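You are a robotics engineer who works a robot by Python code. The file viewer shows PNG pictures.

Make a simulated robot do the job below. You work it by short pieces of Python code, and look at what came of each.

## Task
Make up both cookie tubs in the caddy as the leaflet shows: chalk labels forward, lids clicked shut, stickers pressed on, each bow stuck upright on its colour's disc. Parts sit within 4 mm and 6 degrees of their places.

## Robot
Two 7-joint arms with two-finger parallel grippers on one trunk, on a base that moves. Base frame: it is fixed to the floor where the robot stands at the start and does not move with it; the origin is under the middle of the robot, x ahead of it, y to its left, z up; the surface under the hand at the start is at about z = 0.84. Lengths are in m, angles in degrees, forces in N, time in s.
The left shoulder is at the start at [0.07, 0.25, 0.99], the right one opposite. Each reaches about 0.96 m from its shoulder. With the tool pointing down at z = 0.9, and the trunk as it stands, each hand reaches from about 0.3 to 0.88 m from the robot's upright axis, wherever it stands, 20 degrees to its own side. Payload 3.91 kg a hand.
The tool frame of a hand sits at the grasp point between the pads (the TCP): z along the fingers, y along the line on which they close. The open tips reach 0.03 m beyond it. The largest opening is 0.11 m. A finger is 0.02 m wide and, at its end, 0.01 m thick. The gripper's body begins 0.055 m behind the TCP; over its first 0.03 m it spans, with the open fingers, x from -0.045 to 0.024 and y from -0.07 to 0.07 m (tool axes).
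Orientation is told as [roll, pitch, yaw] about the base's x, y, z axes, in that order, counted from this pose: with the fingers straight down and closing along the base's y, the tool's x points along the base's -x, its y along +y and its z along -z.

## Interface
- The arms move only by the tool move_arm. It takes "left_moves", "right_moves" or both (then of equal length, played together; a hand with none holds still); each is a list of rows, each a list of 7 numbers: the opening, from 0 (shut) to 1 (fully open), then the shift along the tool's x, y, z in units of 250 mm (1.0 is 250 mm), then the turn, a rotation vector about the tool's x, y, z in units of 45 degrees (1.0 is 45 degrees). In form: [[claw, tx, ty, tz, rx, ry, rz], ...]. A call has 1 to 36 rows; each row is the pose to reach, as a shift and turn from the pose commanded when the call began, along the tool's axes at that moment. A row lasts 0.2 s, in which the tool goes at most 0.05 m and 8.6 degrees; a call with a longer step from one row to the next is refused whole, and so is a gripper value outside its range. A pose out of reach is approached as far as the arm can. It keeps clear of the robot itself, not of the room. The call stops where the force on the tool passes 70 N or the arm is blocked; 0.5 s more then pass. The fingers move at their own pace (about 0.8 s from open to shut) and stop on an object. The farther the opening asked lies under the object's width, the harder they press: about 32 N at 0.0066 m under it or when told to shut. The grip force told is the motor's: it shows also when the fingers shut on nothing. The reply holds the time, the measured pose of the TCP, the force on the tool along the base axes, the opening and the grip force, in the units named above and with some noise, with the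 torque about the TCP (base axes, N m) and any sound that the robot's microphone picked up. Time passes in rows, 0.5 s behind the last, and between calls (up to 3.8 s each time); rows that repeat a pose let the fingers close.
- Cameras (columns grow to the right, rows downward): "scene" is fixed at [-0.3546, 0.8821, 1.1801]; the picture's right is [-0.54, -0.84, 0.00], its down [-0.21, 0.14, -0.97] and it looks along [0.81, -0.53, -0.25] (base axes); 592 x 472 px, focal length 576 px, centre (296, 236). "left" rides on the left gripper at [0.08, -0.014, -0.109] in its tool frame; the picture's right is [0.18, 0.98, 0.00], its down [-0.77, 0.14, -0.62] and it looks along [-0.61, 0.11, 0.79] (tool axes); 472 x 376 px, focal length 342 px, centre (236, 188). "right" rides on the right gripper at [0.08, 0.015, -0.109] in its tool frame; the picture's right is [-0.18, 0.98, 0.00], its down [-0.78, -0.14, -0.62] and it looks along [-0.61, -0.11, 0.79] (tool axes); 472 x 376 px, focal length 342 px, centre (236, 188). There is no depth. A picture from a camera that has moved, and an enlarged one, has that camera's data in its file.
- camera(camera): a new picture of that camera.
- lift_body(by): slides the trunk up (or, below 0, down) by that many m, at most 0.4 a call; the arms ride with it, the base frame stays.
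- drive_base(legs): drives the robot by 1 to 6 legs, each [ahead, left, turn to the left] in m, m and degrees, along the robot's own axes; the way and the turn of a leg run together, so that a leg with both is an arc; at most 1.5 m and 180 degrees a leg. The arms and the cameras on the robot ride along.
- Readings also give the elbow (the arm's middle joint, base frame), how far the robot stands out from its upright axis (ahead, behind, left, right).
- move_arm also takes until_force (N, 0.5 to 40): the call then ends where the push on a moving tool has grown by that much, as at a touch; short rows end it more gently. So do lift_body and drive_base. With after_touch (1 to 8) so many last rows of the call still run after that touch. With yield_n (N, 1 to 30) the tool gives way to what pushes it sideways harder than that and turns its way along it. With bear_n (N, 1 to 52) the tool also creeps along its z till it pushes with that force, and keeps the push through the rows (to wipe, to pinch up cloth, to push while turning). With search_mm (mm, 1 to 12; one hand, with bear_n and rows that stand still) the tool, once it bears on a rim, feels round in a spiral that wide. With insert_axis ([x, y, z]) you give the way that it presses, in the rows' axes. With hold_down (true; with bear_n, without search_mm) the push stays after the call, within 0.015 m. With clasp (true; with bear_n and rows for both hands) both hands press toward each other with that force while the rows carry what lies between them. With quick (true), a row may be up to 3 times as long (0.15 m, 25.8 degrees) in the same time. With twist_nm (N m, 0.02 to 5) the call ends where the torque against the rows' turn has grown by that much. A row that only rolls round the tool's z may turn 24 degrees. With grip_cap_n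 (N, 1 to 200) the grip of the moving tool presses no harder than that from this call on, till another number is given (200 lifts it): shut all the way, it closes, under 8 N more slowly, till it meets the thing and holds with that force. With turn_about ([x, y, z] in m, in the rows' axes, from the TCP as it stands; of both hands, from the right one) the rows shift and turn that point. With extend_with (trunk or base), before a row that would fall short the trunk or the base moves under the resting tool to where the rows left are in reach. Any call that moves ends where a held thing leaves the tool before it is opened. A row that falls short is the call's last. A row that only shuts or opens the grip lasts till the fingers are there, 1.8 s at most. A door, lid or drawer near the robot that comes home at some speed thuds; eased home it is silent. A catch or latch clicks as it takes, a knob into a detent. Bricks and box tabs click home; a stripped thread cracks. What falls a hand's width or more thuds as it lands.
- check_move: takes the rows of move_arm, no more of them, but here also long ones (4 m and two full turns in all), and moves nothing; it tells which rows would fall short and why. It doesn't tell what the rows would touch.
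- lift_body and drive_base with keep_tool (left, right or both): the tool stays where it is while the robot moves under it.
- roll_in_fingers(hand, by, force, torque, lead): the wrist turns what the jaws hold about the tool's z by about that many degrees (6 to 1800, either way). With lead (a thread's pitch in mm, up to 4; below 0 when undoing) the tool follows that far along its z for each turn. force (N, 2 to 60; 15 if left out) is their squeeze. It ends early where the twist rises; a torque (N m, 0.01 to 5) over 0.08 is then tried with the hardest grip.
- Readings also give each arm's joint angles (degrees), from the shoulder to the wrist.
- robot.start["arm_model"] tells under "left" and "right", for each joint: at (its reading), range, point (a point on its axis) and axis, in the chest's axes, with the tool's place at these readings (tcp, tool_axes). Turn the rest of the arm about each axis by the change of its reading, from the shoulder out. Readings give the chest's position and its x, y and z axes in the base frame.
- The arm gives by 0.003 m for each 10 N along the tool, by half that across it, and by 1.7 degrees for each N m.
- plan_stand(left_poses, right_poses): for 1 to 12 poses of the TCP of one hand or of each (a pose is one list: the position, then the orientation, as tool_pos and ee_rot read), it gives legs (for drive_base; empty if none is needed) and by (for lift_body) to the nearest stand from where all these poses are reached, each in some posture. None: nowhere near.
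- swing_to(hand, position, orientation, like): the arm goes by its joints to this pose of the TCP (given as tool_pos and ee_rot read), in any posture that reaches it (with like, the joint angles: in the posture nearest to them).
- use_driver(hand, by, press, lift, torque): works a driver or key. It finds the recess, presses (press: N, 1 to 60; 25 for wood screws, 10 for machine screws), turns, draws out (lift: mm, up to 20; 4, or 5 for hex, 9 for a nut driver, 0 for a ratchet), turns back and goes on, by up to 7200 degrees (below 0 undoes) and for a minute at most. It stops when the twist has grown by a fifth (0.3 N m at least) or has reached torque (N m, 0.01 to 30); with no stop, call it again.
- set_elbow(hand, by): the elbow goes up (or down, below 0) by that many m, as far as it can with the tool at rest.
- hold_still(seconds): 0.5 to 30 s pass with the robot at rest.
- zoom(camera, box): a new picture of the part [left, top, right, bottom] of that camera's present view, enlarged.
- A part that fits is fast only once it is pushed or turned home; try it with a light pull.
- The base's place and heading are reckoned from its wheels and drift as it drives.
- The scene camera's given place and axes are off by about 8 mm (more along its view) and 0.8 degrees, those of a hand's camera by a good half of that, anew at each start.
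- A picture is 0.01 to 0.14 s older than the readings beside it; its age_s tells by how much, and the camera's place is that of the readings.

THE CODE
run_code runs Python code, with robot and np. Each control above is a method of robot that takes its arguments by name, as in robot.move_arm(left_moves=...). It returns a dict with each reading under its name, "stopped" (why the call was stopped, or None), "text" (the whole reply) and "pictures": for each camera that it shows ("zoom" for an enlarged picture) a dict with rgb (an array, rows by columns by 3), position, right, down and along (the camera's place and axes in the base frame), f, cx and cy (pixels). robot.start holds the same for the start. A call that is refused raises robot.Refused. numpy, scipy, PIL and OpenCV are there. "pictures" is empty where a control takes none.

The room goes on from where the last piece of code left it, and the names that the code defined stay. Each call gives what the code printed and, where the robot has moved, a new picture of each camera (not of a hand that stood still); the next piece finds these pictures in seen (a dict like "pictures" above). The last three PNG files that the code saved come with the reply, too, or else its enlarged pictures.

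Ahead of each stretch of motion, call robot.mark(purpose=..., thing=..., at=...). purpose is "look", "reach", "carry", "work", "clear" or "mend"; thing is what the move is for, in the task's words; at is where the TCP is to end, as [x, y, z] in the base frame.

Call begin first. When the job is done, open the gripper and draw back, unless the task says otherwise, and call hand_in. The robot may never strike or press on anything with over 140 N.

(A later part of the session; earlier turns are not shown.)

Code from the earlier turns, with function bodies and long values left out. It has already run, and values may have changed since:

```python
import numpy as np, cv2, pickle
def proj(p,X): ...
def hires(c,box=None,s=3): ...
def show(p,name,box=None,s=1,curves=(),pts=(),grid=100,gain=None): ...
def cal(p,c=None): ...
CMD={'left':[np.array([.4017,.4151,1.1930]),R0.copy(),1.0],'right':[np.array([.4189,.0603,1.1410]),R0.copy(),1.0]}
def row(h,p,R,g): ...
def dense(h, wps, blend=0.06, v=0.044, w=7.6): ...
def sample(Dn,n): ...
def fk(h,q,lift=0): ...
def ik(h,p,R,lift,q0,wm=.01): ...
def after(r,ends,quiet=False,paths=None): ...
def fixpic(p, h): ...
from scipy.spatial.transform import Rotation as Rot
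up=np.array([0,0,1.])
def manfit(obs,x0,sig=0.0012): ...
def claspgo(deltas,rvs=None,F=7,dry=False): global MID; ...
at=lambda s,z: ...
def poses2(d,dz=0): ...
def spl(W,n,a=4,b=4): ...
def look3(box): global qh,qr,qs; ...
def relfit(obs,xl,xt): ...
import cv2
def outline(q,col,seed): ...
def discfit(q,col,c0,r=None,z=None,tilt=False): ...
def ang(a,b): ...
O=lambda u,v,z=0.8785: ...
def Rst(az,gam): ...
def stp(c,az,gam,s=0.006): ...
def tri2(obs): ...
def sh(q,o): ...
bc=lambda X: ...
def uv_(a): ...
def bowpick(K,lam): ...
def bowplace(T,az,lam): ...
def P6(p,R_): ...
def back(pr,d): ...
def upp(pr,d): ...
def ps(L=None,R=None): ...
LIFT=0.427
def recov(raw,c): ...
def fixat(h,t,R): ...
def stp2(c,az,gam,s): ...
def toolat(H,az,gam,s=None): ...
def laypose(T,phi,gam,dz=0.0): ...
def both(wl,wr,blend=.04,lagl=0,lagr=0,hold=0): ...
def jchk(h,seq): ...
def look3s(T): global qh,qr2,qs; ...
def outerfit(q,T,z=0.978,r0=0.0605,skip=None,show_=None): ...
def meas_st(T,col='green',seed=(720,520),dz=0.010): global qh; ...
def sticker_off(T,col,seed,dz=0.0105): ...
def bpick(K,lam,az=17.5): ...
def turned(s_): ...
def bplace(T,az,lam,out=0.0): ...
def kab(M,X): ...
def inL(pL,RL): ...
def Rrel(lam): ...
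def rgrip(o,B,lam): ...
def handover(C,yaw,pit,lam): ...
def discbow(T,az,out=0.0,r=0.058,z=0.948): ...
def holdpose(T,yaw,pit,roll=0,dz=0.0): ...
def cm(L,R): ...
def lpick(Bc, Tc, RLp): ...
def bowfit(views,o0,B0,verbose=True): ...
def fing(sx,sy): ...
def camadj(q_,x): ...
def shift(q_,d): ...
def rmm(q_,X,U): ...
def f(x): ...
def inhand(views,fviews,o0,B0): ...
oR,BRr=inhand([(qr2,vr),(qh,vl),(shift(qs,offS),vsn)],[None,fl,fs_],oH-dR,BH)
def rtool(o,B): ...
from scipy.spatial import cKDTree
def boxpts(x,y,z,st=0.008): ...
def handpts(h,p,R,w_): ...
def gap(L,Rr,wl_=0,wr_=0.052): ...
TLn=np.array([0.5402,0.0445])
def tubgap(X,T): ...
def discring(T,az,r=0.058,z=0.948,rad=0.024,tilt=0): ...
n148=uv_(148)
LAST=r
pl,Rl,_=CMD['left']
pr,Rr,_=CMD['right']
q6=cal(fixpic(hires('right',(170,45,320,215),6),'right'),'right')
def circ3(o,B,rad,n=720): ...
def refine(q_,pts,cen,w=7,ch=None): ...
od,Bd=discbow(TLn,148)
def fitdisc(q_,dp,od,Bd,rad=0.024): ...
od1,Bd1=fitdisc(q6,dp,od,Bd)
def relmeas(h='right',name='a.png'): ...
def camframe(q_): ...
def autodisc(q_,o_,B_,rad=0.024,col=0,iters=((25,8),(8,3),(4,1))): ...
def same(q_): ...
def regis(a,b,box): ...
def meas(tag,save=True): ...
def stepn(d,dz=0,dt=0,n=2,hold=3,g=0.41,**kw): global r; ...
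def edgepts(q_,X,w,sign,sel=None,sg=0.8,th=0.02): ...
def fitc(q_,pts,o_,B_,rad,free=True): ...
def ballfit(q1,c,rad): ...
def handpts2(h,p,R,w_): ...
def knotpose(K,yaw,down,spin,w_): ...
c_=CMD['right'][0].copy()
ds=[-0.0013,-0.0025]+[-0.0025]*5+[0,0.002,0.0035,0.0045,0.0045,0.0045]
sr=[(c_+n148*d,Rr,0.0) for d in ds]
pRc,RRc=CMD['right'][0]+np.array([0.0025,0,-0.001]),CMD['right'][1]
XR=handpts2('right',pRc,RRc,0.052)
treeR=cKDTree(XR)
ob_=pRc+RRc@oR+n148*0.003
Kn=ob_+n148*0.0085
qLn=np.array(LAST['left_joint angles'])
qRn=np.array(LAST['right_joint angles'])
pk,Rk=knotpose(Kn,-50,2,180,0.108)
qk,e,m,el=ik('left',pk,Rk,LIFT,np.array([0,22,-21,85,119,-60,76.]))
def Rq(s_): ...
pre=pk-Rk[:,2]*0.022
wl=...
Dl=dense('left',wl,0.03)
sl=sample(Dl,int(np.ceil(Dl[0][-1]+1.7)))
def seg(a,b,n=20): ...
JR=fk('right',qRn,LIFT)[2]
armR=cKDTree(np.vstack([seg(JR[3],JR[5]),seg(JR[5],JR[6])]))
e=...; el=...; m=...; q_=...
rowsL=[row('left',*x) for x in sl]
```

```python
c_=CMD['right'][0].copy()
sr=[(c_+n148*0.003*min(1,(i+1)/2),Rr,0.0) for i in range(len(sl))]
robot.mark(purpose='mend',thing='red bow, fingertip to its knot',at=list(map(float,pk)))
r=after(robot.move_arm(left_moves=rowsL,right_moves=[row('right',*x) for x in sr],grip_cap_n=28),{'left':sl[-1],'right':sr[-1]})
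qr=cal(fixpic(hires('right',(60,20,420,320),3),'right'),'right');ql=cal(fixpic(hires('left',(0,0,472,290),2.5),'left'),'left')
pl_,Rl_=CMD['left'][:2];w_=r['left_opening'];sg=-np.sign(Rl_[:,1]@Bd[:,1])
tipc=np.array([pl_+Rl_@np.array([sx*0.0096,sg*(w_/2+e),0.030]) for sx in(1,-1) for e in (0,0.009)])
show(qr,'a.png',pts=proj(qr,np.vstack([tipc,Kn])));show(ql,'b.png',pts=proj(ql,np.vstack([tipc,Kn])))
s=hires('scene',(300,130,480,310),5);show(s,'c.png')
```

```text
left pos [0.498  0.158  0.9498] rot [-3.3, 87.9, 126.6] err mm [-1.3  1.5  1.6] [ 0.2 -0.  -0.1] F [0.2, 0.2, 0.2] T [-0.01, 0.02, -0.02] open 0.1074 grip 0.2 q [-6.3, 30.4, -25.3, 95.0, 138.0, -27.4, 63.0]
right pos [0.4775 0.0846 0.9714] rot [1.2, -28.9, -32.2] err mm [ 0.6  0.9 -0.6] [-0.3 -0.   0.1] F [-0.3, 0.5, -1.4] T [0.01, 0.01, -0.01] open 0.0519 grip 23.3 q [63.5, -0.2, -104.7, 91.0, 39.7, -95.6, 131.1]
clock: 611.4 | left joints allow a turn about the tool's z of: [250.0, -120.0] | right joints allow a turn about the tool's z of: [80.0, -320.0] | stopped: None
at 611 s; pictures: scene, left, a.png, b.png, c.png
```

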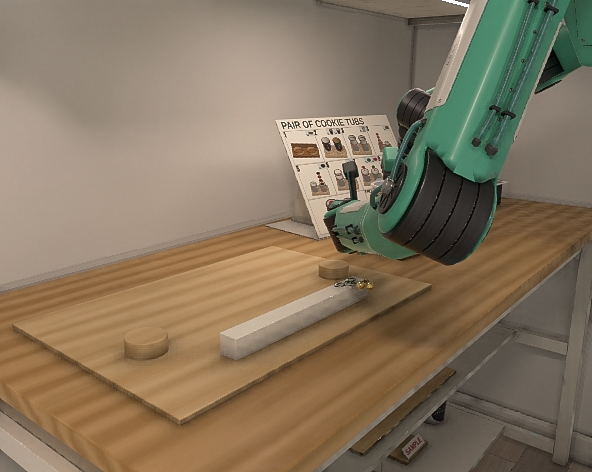

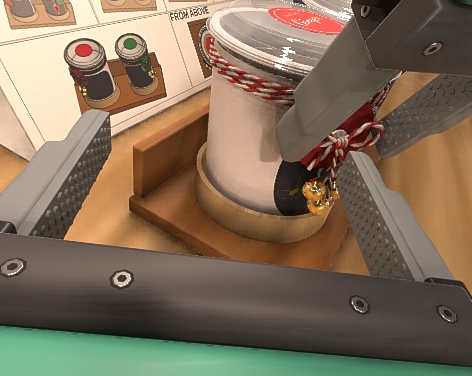

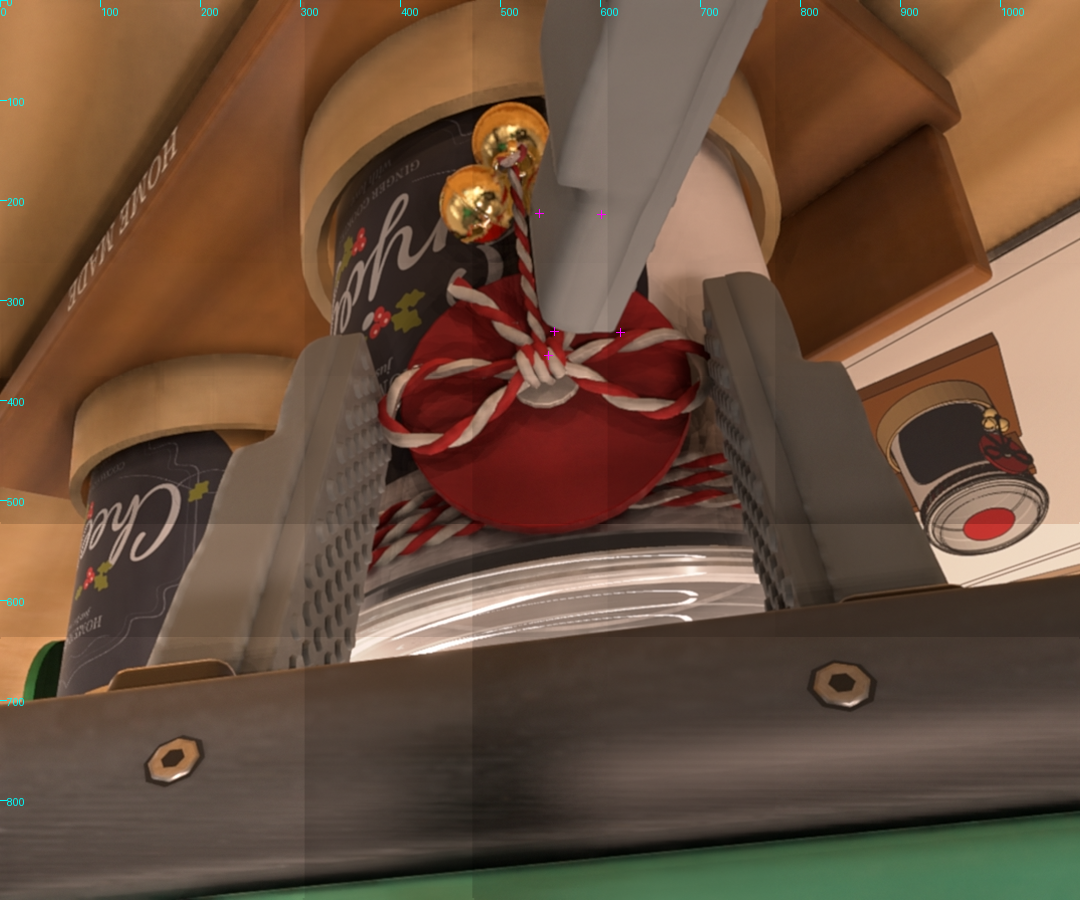

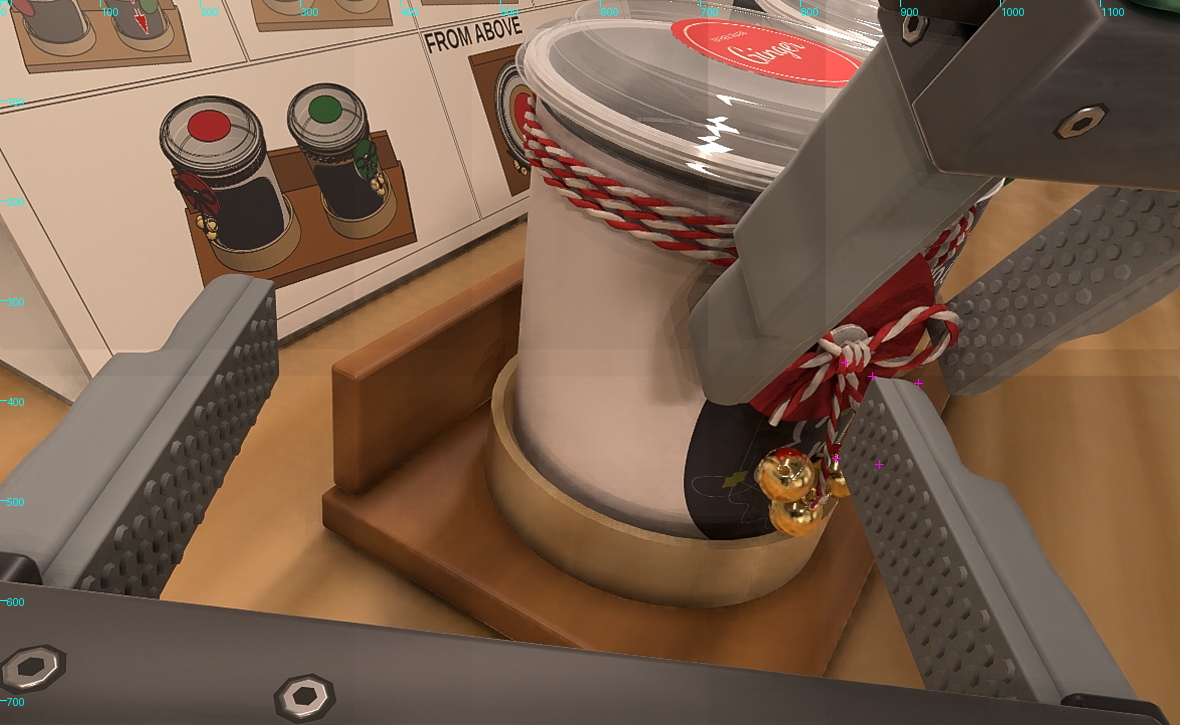

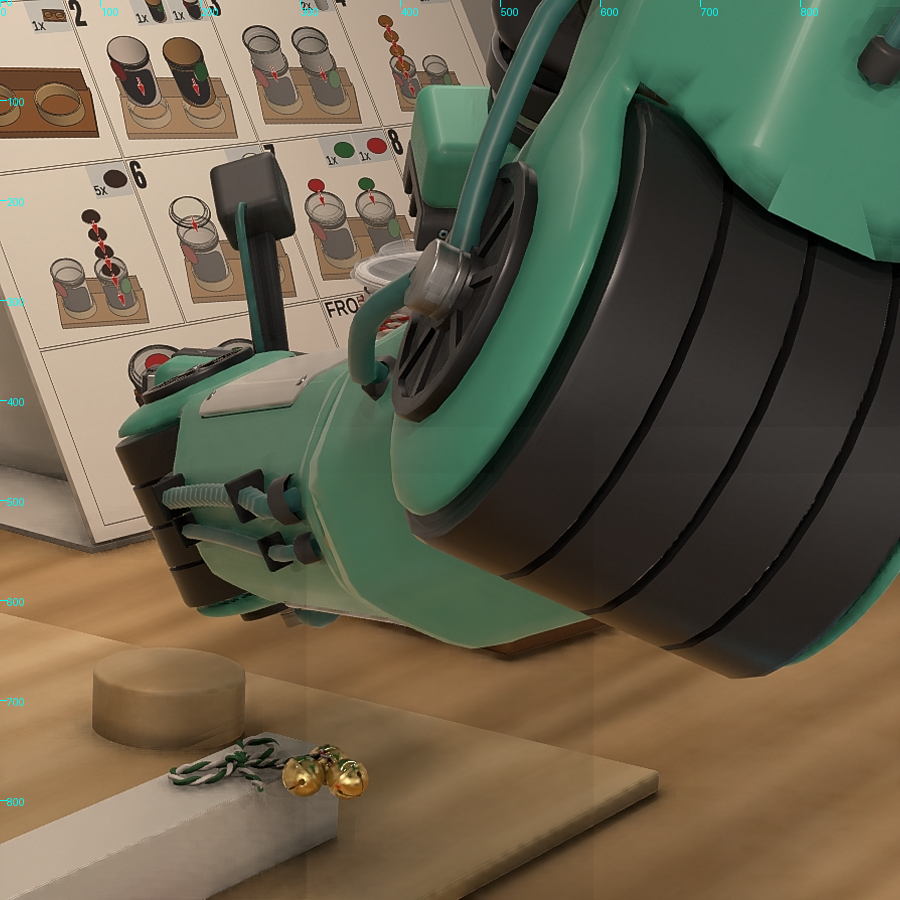

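```python
def measr(tag,save=True):
    q_=cal(fixpic(hires('right',(170,45,320,215),6),'right'),'right')
    o_,pts,md=autodisc(same(q_),od1+Bd1@np.array([0.001,-0.001,0.002]),Bd1)
    F=np.array(r.get('right_mean force') or r['right_force']);FL=np.array(r.get('left_mean force') or r['left_force'])
    print(tag,'FR',np.round(Bd.T@F,2),'FL',np.round(Bd.T@FL,2),'disc',np.round(Bd1.T@(o_-od1)*1e3,2),round(md,2),'loop px',regis(q6['rgb'],q_['rgb'],(110,660,330,775)))
    if save: show(q_,'a.png')
    return q_
qq=measr('pre')
ql6=cal(fixpic(hires('left',(270,90,400,230),6),'left'),'left');show(ql6,'b.png')
```

```text
pre FR [-1.4   0.27  0.52] FL [ 0.2   0.28 -0.06] disc [ 0.92 -2.11 -0.42] 0.63 loop px [ -8.72 -11.18]
at 611 s; pictures: a.png, b.png
```

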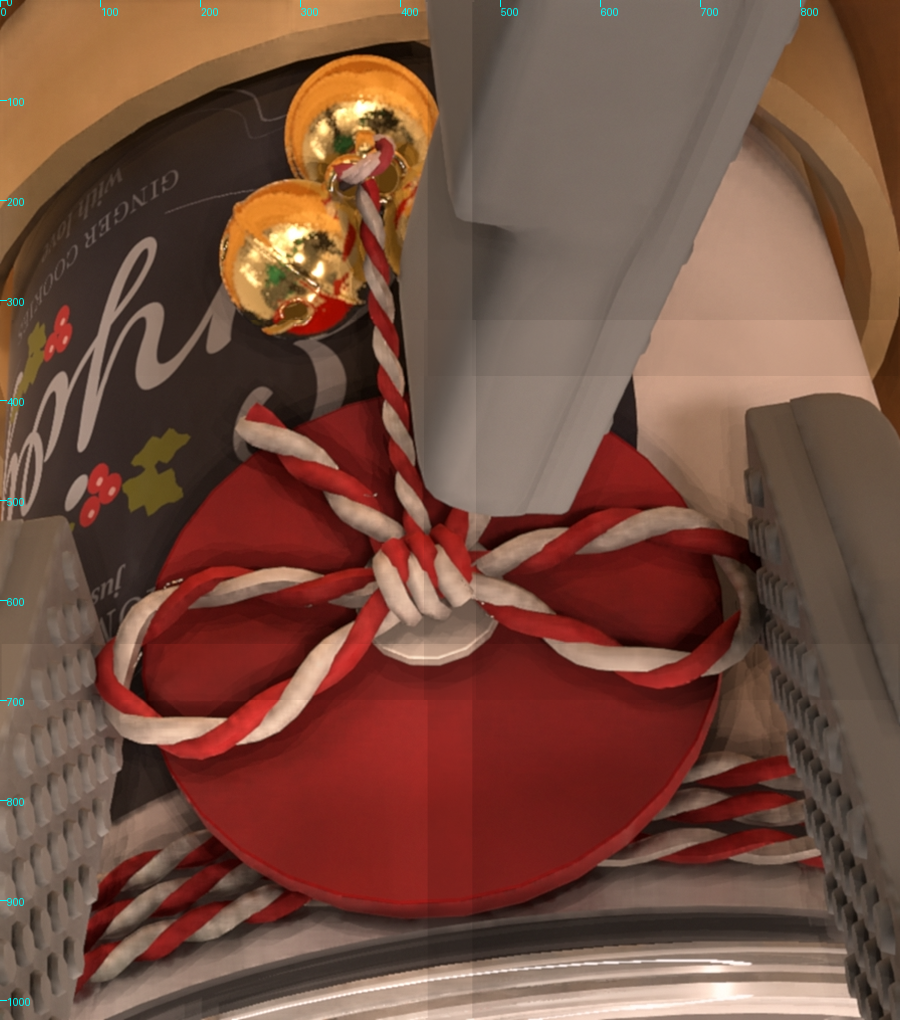

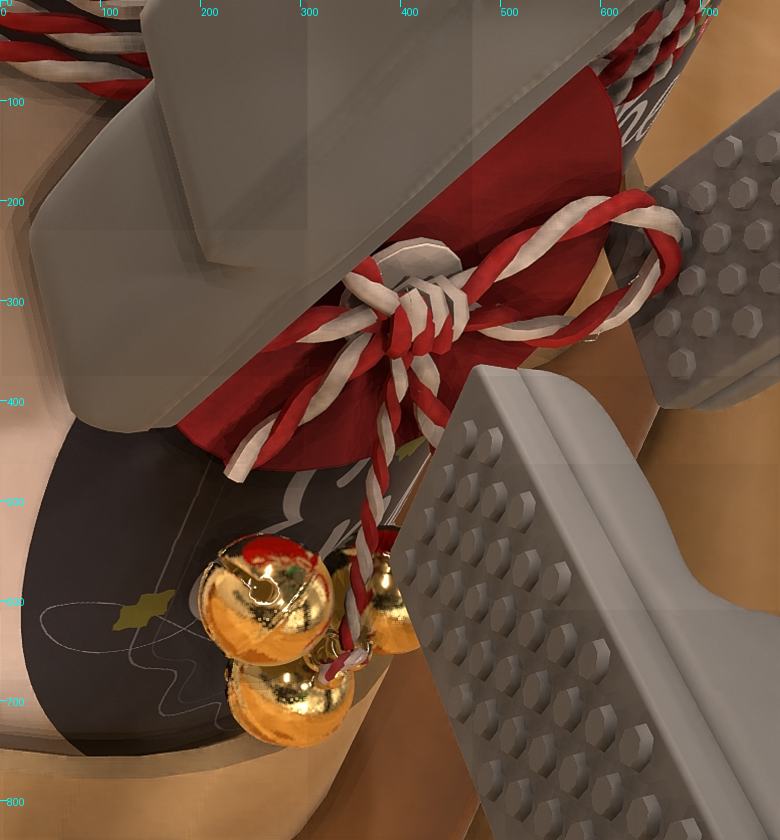

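```python
Kt,e=tri2([(qq,423,562),(ql6,434,320)]);Ft,e2=tri2([(qq,570,512),(ql6,479,366)])
Fm=pl_+Rl_@np.array([0.0096,sg*w_/2,0.030])
print(Kt,e,Ft,e2,Fm,np.round(Bd.T@(Ft-Fm)*1e3,1),np.round(Bd.T@(Kt-Kn)*1e3,1))
dR=-n148*0.006+up*0.0008-Bd[:,1]*0.0006
K2=Kt+dR
# inner edge of the fingertip: 2 mm to the +t side of the knot's middle, its mid-height 1 mm over the knot
edge_now=Ft-Rl_[:,0]*0.0096
dL=(K2+Bd[:,1]*0.002+up*0.001+n148*0.003)-edge_now
print(np.round(Bd.T@dL*1e3,1))
cL=CMD['left'][0].copy();cR=CMD['right'][0].copy()
fs=[0.15,0.38,0.6,0.78,0.9,0.97,1,1,1]
sl=[(cL+dL*f,Rk,0.98) for f in fs];sr=[(cR+dR*f,Rr,0.0) for f in fs]
r=after(robot.move_arm(left_moves=[row('left',*x) for x in sl],right_moves=[row('right',*x) for x in sr]),{'left':sl[-1],'right':sr[-1]})
qq=measr('near')
ql6=cal(fixpic(hires('left',(270,90,400,230),6),'left'),'left');show(ql6,'b.png')
```

```text
[0.4865 0.0793 0.9478] 0.0005756654256109872 [0.4767 0.0989 0.9569] 2.981260191753026e-05 [0.477  0.0995 0.9572] [-0.3 -0.7 -0.1] [ 1.4 -1.   1.4]
[  2.4 -10.1 -21.9]
left pos [0.5134 0.1384 0.95  ] rot [-3.8, 88.0, 126.0] err mm [ 1.5  1.4 -1. ] [ 0.1 -0.1 -0.2] F [-0.1, 0.2, -0.1] T [0.0, 0.0, -0.02] open 0.1074 grip 0.0 q [-3.6, 28.9, -27.6, 93.9, 136.6, -25.5, 64.2]
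right pos [0.4804 0.0813 0.973 ] rot [1.2, -28.8, -32.2] err mm [-1.4  1.2  0.3] [-0.2  0.   0.1] F [-0.9, 1.2, 1.5] T [0.05, 0.02, 0.03] open 0.0519 grip 23.0 q [64.2, 0.3, -105.0, 91.2, 40.3, -94.9, 131.0]
clock: 613.3 | left joints allow a turn about the tool's z of: [250.0, -120.0] | right joints allow a turn about the tool's z of: [90.0, -320.0] | stopped: None
near FR [-0.03  0.41  1.09] FL [ 0.38 -0.35 -0.3 ] disc [ 0.65 -0.88  4.21] 0.95 loop px [ -8.8  -11.01]
at 613 s; pictures: scene, right, left, a.png, b.png
```

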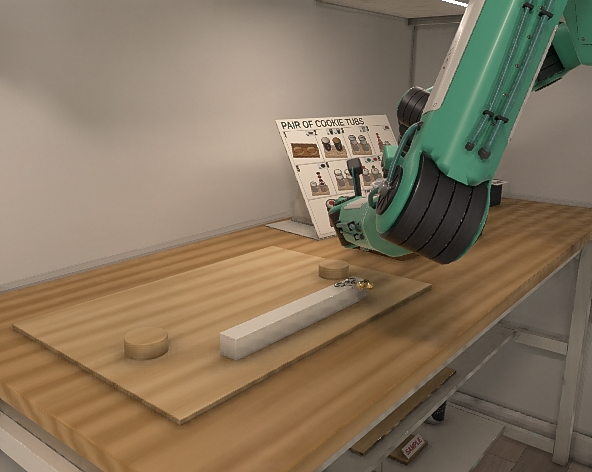

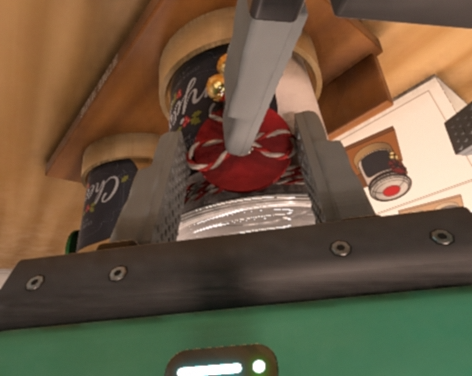

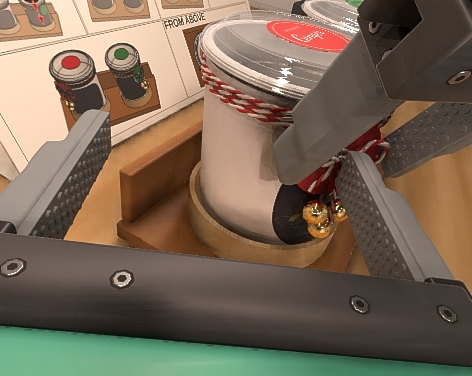

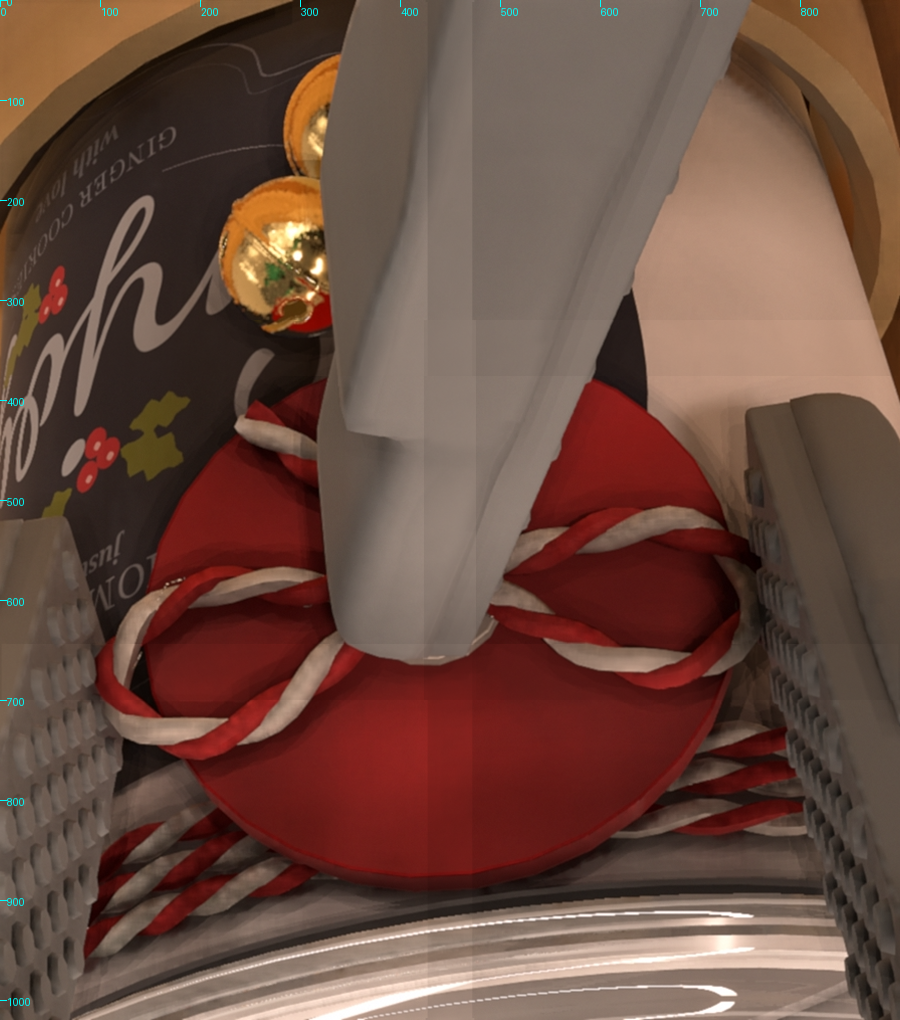

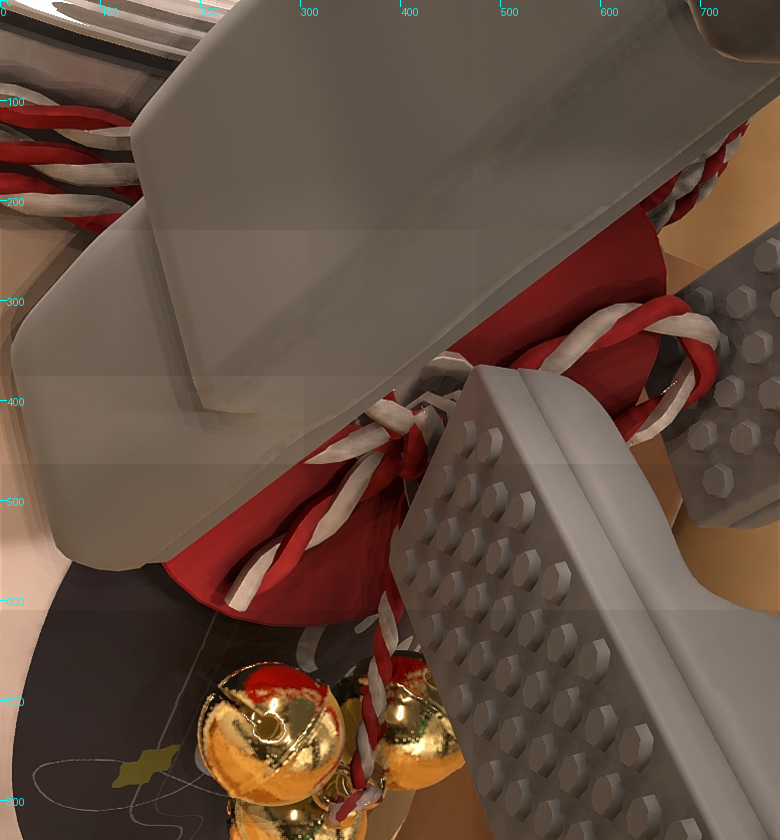

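```python
def step2(vl,vr,n=3,hold=3,gl=None,gr=None,**kw):
    global r
    cL,RL_,gL=CMD['left'];cR,RR_,gR=CMD['right'];cL=cL.copy();cR=cR.copy()
    gL=gL if gl is None else gl;gR=gR if gr is None else gr
    fs=[(i+1)/n for i in range(n)]+[1]*hold
    sl=[(cL+vl*f,RL_,gL) for f in fs];sr=[(cR+vr*f,RR_,gR) for f in fs]
    r=after(robot.move_arm(left_moves=[row('left',*x) for x in sl],right_moves=[row('right',*x) for x in sr],**kw),{'left':sl[-1],'right':sr[-1]},quiet=True)
    CMD['left'][0]=sl[-1][0].copy();CMD['right'][0]=sr[-1][0].copy()
    if r['stopped']: print(r['stopped'])
    print([l for l in r['text'].split('\n') if not l.startswith(('left','right','chest','trunk','robot','stands','clock'))])
robot.mark(purpose='work',thing='red bow',at=list(map(float,CMD['left'][0]-n148*0.007)))
step2(-n148*0.0038,np.zeros(3));qq=measr('touch',save=False)
fl=np.array(r['left_mean force'])@n148
extra=0.0 if fl>1 else 0.001
step2(-n148*(0.003+extra),n148*0.003);qq=measr('push')
ql6=cal(fixpic(hires('left',(270,90,400,230),6),'left'),'left');show(ql6,'b.png')
```

```text
clock: 614.6 | left joints allow a turn about the tool's z of: [250.0, -120.0] | right joints allow a turn about the tool's z of: [90.0, -320.0] | stopped: None
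[]
touch FR [ 2.16 -0.87 -0.95] FL [1.01 2.12 6.33] disc [ 0.77 -0.91  4.39] 1.03 loop px [ -8.49 -10.9 ]
clock: 615.9 | left joints allow a turn about the tool's z of: [250.0, -120.0] | right joints allow a turn about the tool's z of: [90.0, -320.0] | stopped: None
[]
push FR [ 2.24 -1.79 -6.85] FL [ 0.43  3.66 12.13] disc [ 0.8 -0.9  4.4] 1.11 loop px [ -8.48 -10.8 ]
at 616 s; pictures: scene, left, a.png, b.png
```

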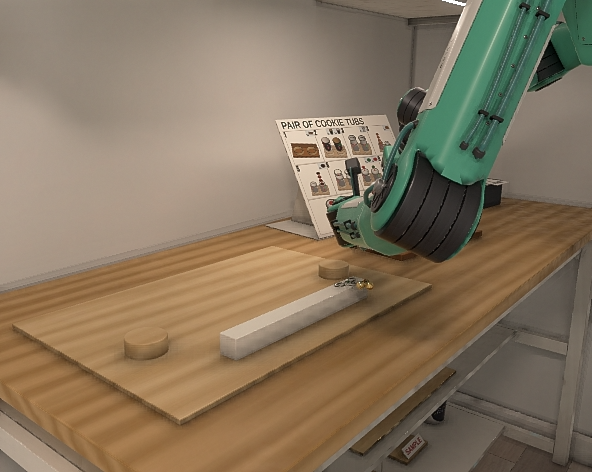

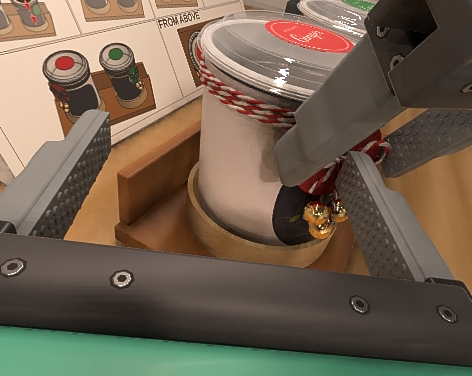

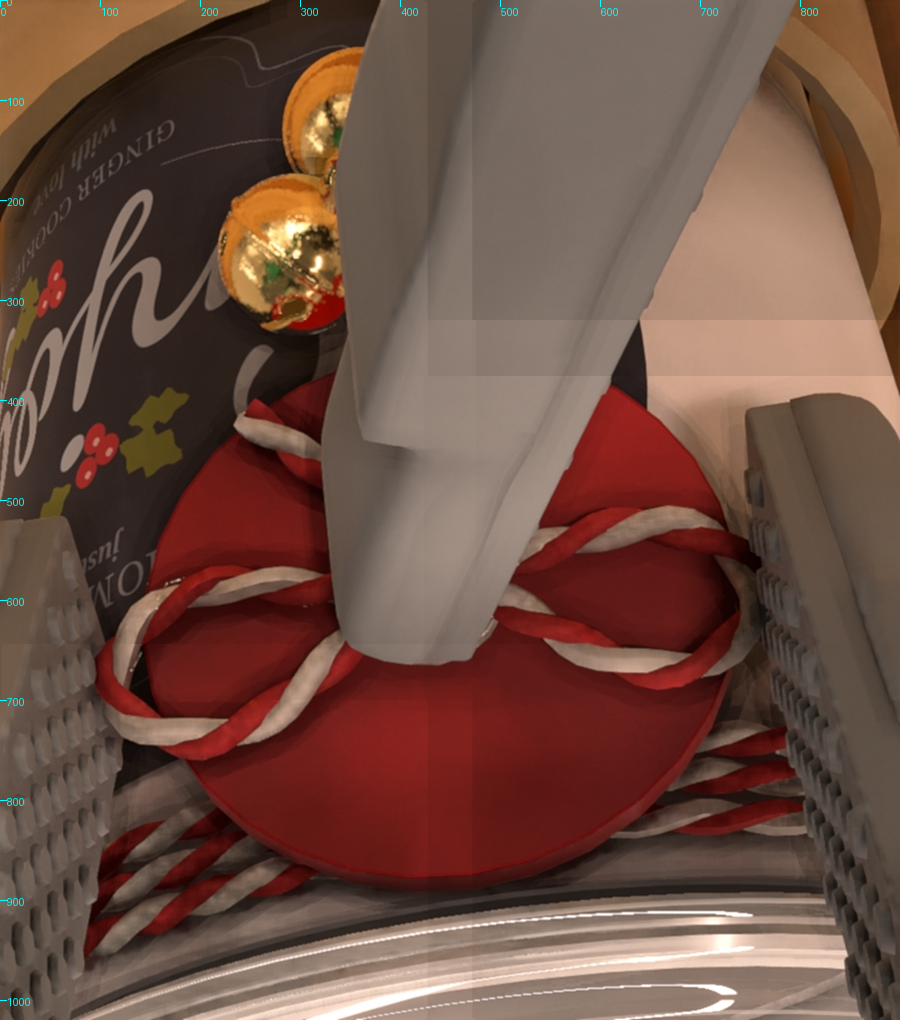

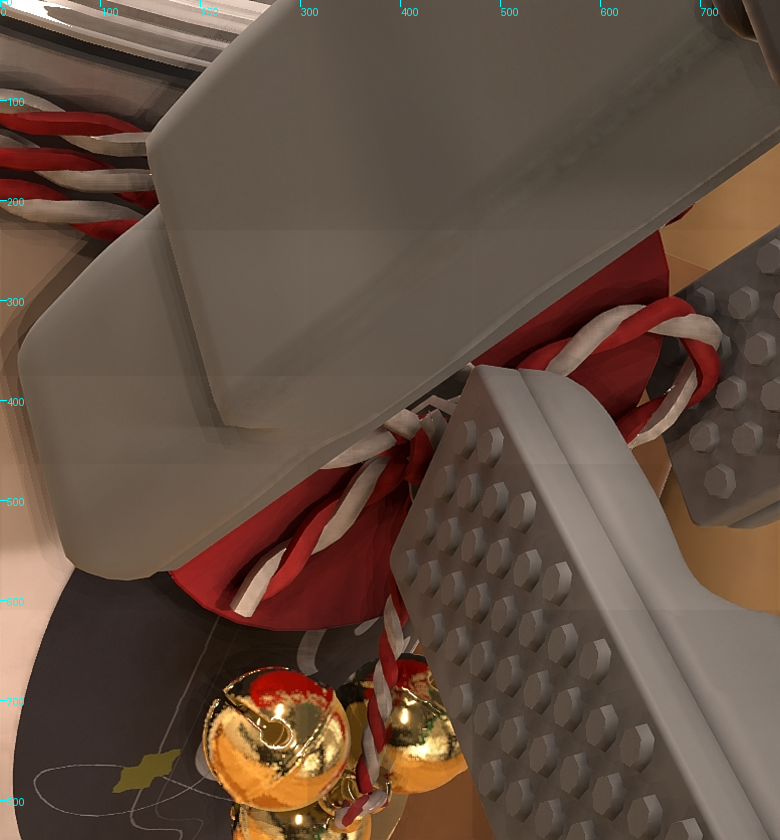

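```python
cL=CMD['left'][0].copy();cR=CMD['right'][0].copy()
fl=[0.001,0.002,0.003,0.003,0.003,0.003,0.003,0.002,0.001,0.0005,0.0005,0.0005,0.0005,0.0005,0.0005]
fr=[-0.001,-0.002,-0.003]+[-0.003]*12
gr=[0,0,0,0.5,0.54,0.56]+[0.56]*9
sl=[(cL+n148*d,Rk,0.98) for d in fl];sr=[(cR+n148*d,Rr,g) for d,g in zip(fr,gr)]
r=after(robot.move_arm(left_moves=[row('left',*x) for x in sl],right_moves=[row('right',*x) for x in sr]),{'left':sl[-1],'right':sr[-1]})
CMD['left'][0]=sl[-1][0].copy();CMD['right'][0]=sr[-1][0].copy()
qq=measr('alone')
ql6=cal(fixpic(hires('left',(270,90,400,230),6),'left'),'left');show(ql6,'b.png')
```

```text
left pos [0.5146 0.1342 0.9519] rot [11.3, 88.1, 140.3] err mm [-3.1  0.1  1.1] [-0.3  0.2 -1. ] F [-6.6, 4.8, 3.7] T [-0.26, 0.13, -0.46] open 0.1075 grip 0.3 q [-2.6, 28.9, -28.1, 93.3, 136.6, -26.3, 65.0]
right pos [0.4799 0.0815 0.973 ] rot [1.0, -29.1, -32.0] err mm [-1.7  1.3  0.3] [-0.5 -0.1  0.2] F [-0.9, -0.7, 0.5] T [0.0, 0.01, -0.01] open 0.0614 grip 0.1 q [64.0, 0.2, -104.9, 91.0, 40.2, -95.1, 130.9]
clock: 619.2 | left joints allow a turn about the tool's z of: [250.0, -120.0] | right joints allow a turn about the tool's z of: [90.0, -320.0] | stopped: None
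Traceback (most recent call last):
  File "code300", line 8, in <module>
    qq=measr('alone')
  File "code297", line 5, in measr
    print(tag,'FR',np.round(Bd.T@F,2),'FL',np.round(Bd.T@FL,2),'disc',np.round(Bd1.T@(o_-od1)*1e3,2),round(md,2),'loop px',regis(q6['rgb'],q_['rgb'],(110,660,330,775)))
                                                                                                                           ~~~~~^^^^^^^^^^^^^^^^^^^^^^^^^^^^^^^^^^^^^^^
  File "code270", line 27, in regis
    return np.round([i+sub(m[j,i-1:i+2])-(x0-max(0,x0-25)),j+sub(m[j-1:j+2,i])-(y0-max(0,y0-25))],2)
                                                             ~~~^^^^^^^^^^^^^^
  File "code270", line 26, in <lambda>
    sub=lambda v:(v[0]-v[2])/(2*(v[0]-2*v[1]+v[2]))
                       ~^^^
IndexError: index 2 is out of bounds for axis 0 with size 2
at 619 s; pictures: scene, right, left, 2793_zoom.png, 2794_zoom.png, 2795_zoom.png
```

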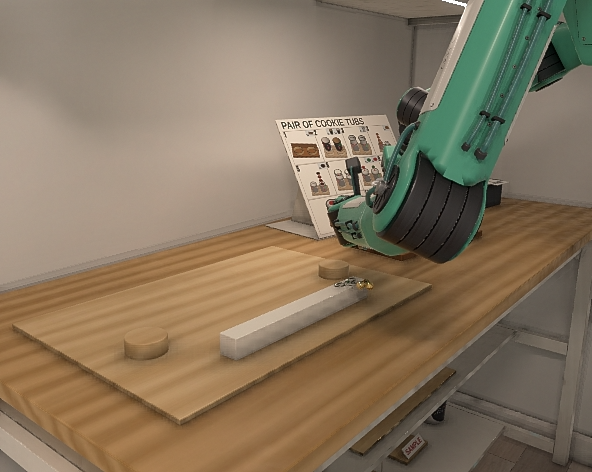

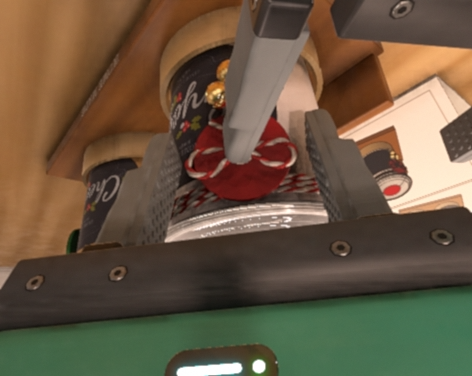

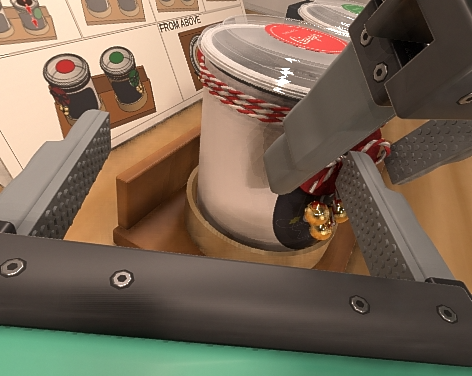

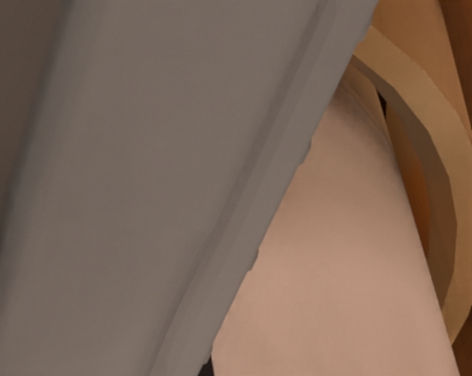

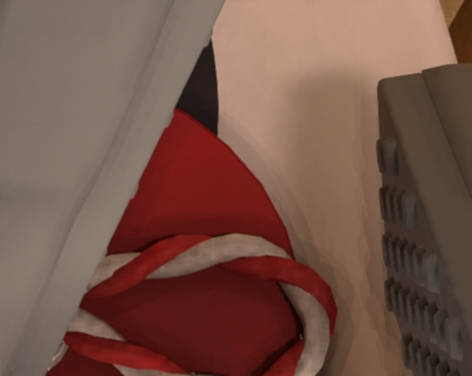

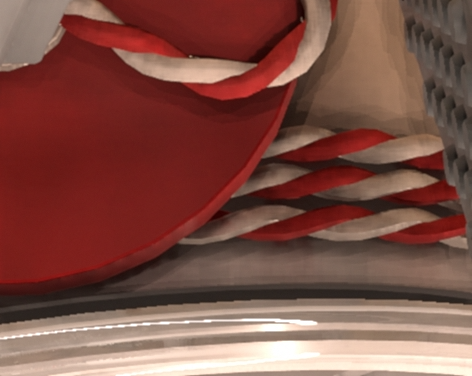

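```python
_regis=regis
def regis(a,b,box):
    try: return _regis(a,b,box)
    except Exception: return None
qal=measr('alone',save=False)
cL=CMD['left'][0].copy();cR=CMD['right'][0].copy()
fl=[0.0012,0.0024,0.0034]+[0.0034]*8
gr=[0.54,0.52,0.50,0.47,0.44]+[0.41]*6
sl=[(cL+n148*d,Rk,0.98) for d in fl];sr=[(cR,Rr,g) for g in gr]
r=after(robot.move_arm(left_moves=[row('left',*x) for x in sl],right_moves=[row('right',*x) for x in sr],grip_cap_n=3),{'left':sl[-1],'right':sr[-1]})
CMD['left'][0]=sl[-1][0].copy();CMD['right'][0]=sr[-1][0].copy()
qq=measr('regrip')
ql6=cal(fixpic(hires('left',(270,90,400,230),6),'left'),'left');show(ql6,'b.png')
```

```text
alone FR [0.13 0.1  0.01] FL [4.78 1.07 7.61] disc [ 2.34 -1.95  0.86] 0.69 loop px None
left pos [0.5155 0.1371 0.9517] rot [-0.1, 88.0, 129.3] err mm [0.6 1.2 0.9] [ 0.  -0.  -0.6] F [-2.0, 2.8, 0.6] T [-0.09, 0.0, -0.21] open 0.1076 grip 0.1 q [-3.2, 28.8, -27.8, 93.7, 136.4, -25.8, 64.6]
right pos [0.4817 0.0809 0.9732] rot [1.1, -29.1, -32.3] err mm [0.1 0.7 0.5] [-0.5 -0.2 -0. ] F [0.4, -2.5, 0.1] T [-0.02, -0.03, 0.03] open 0.0521 grip 3.9 q [63.9, 0.3, -104.9, 91.1, 40.0, -95.2, 131.1]
clock: 621.5 | left joints allow a turn about the tool's z of: [250.0, -120.0] | right joints allow a turn about the tool's z of: [90.0, -320.0] | stopped: None
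regrip FR [-0.23 -1.4  -1.04] FL [1.53 1.51 3.4 ] disc [ 2.41 -0.97  2.36] 0.55 loop px None
at 622 s; pictures: scene, right, left, a.png, b.png
```

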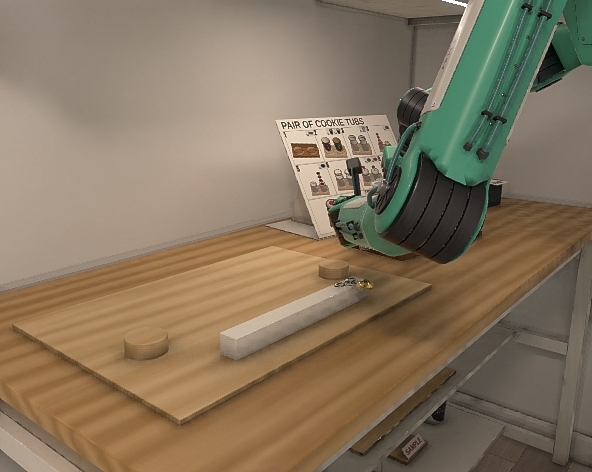

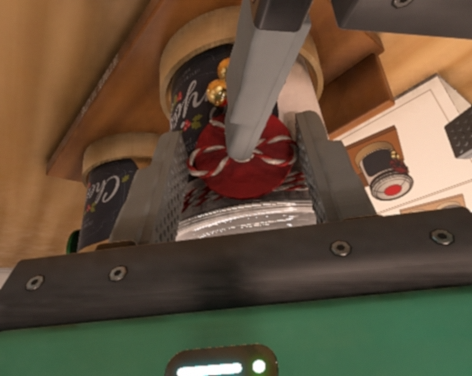

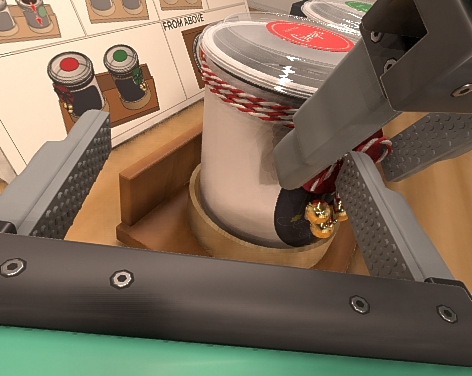

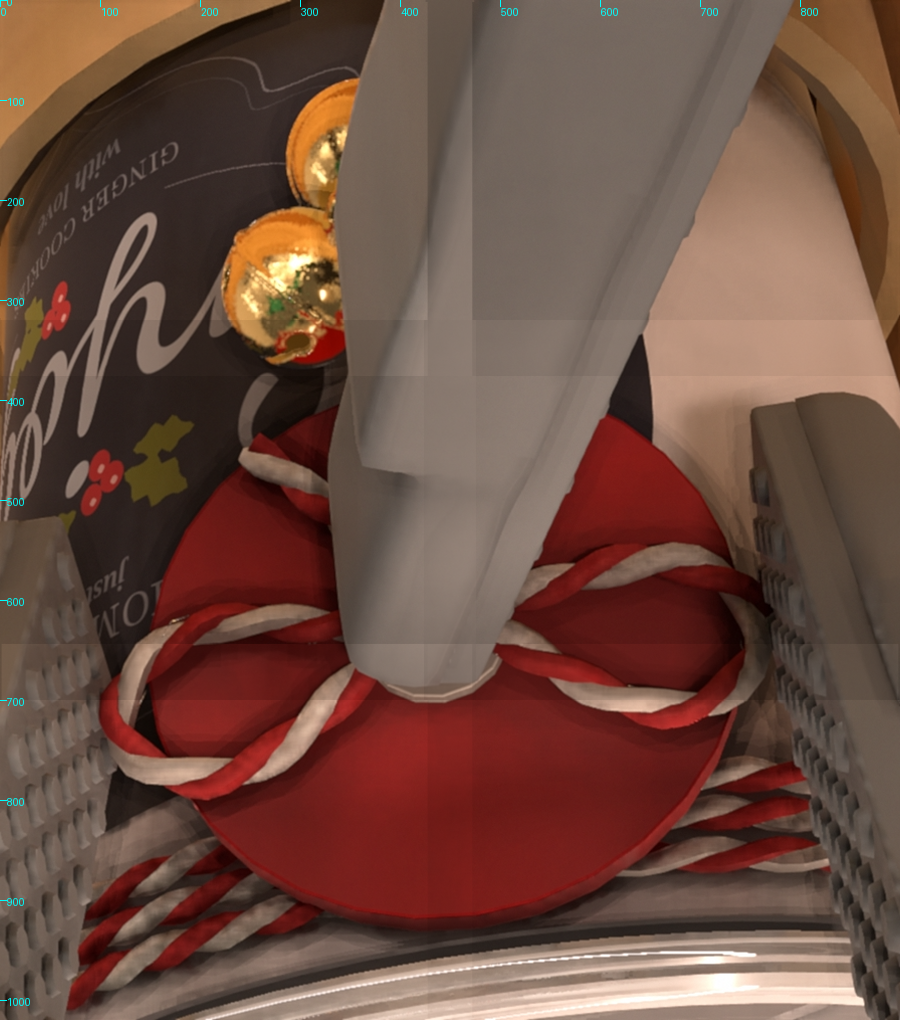

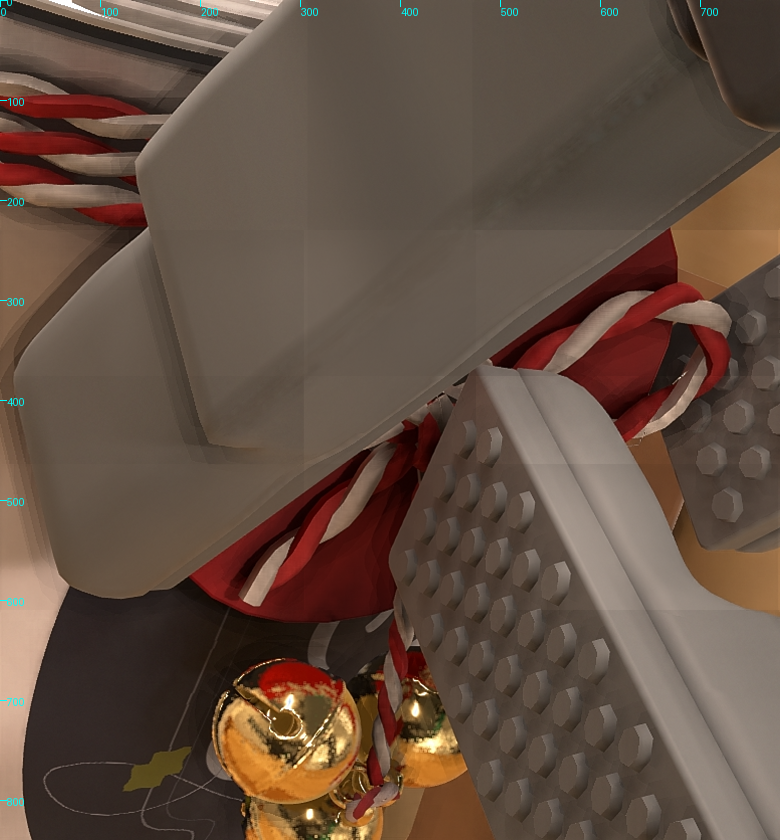

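```python
def regis2(a,b,box,w=60):
    x0,y0,x1,y1=box;A=cv2.cvtColor(a,cv2.COLOR_RGB2GRAY).astype(np.float32);Bm=cv2.cvtColor(b,cv2.COLOR_RGB2GRAY).astype(np.float32)
    X0,Y0=max(0,x0-w),max(0,y0-w)
    m=cv2.matchTemplate(Bm[Y0:y1+w,X0:x1+w],A[y0:y1,x0:x1],cv2.TM_CCOEFF_NORMED);j,i=np.unravel_index(m[1:-1,1:-1].argmax(),m[1:-1,1:-1].shape);j+=1;i+=1
    sub=lambda v:(v[0]-v[2])/(2*(v[0]-2*v[1]+v[2]))
    return np.array([i+sub(m[j,i-1:i+2])-(x0-X0),j+sub(m[j-1:j+2,i])-(y0-Y0)])
def measr(tag,save=True):
    q_=cal(fixpic(hires('right',(170,45,320,215),6),'right'),'right')
    o_,pts,md=autodisc(same(q_),od1+Bd1@np.array([0.0015,-0.001,0.002]),Bd1)
    F=np.array(r.get('right_mean force') or r['right_force']);FL=np.array(r.get('left_mean force') or r['left_force'])
    bp=(regis2(q6['rgb'],q_['rgb'],(190,670,330,775))+regis2(q6['rgb'],q_['rgb'],(560,640,700,710)))/2
    dp_=np.array(proj(q6,np.array([o_,od1])));dp_=dp_[0]-dp_[1]
    print(tag,'FR',np.round(Bd.T@F,2),'FL',np.round(Bd.T@FL,2),'disc',np.round(Bd1.T@(o_-od1)*1e3,2),'bow px',np.round(bp,1),'bow-disc px',np.round(bp-dp_,1))
    if save: show(q_,'a.png')
    return q_
measr('regrip',save=False)
robot.mark(purpose='work',thing='red bow',at=list(map(float,CMD['right'][0]+n148*0.005)))
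step2(n148*0.012,n148*0.0025-up*0.0012,n=5);qq=measr('back',save=False)
step2(np.zeros(3),n148*0.003-up*0.0005,n=3);qq=measr('pull')
ql6=cal(fixpic(hires('left',(200,10,420,260),4),'left'),'left');show(ql6,'b.png')
```

```text
regrip FR [-0.23 -1.4  -1.04] FL [1.53 1.51 3.4 ] disc [ 2.42 -0.97  2.36] bow px [ 1.1 27. ] bow-disc px [12.7 13.8]
clock: 623.2 | left joints allow a turn about the tool's z of: [250.0, -120.0] | right joints allow a turn about the tool's z of: [90.0, -320.0] | stopped: None
[]
back FR [-0.13 -0.    0.34] FL [ 0.27 -0.13  0.25] disc [ 1.24 -0.91  2.69] bow px [ 0.9 26.3] bow-disc px [13.9 27.7]
clock: 624.5 | left joints allow a turn about the tool's z of: [250.0, -120.0] | right joints allow a turn about the tool's z of: [90.0, -320.0] | stopped: None
[]
pull FR [-0.01  0.15  0.34] FL [-0.02  0.06  0.21] disc [ 0.84 -0.53  0.12] bow px [ 1.  26.4] bow-disc px [ 6.4 17.2]
at 625 s; pictures: scene, right, left, a.png, b.png
```

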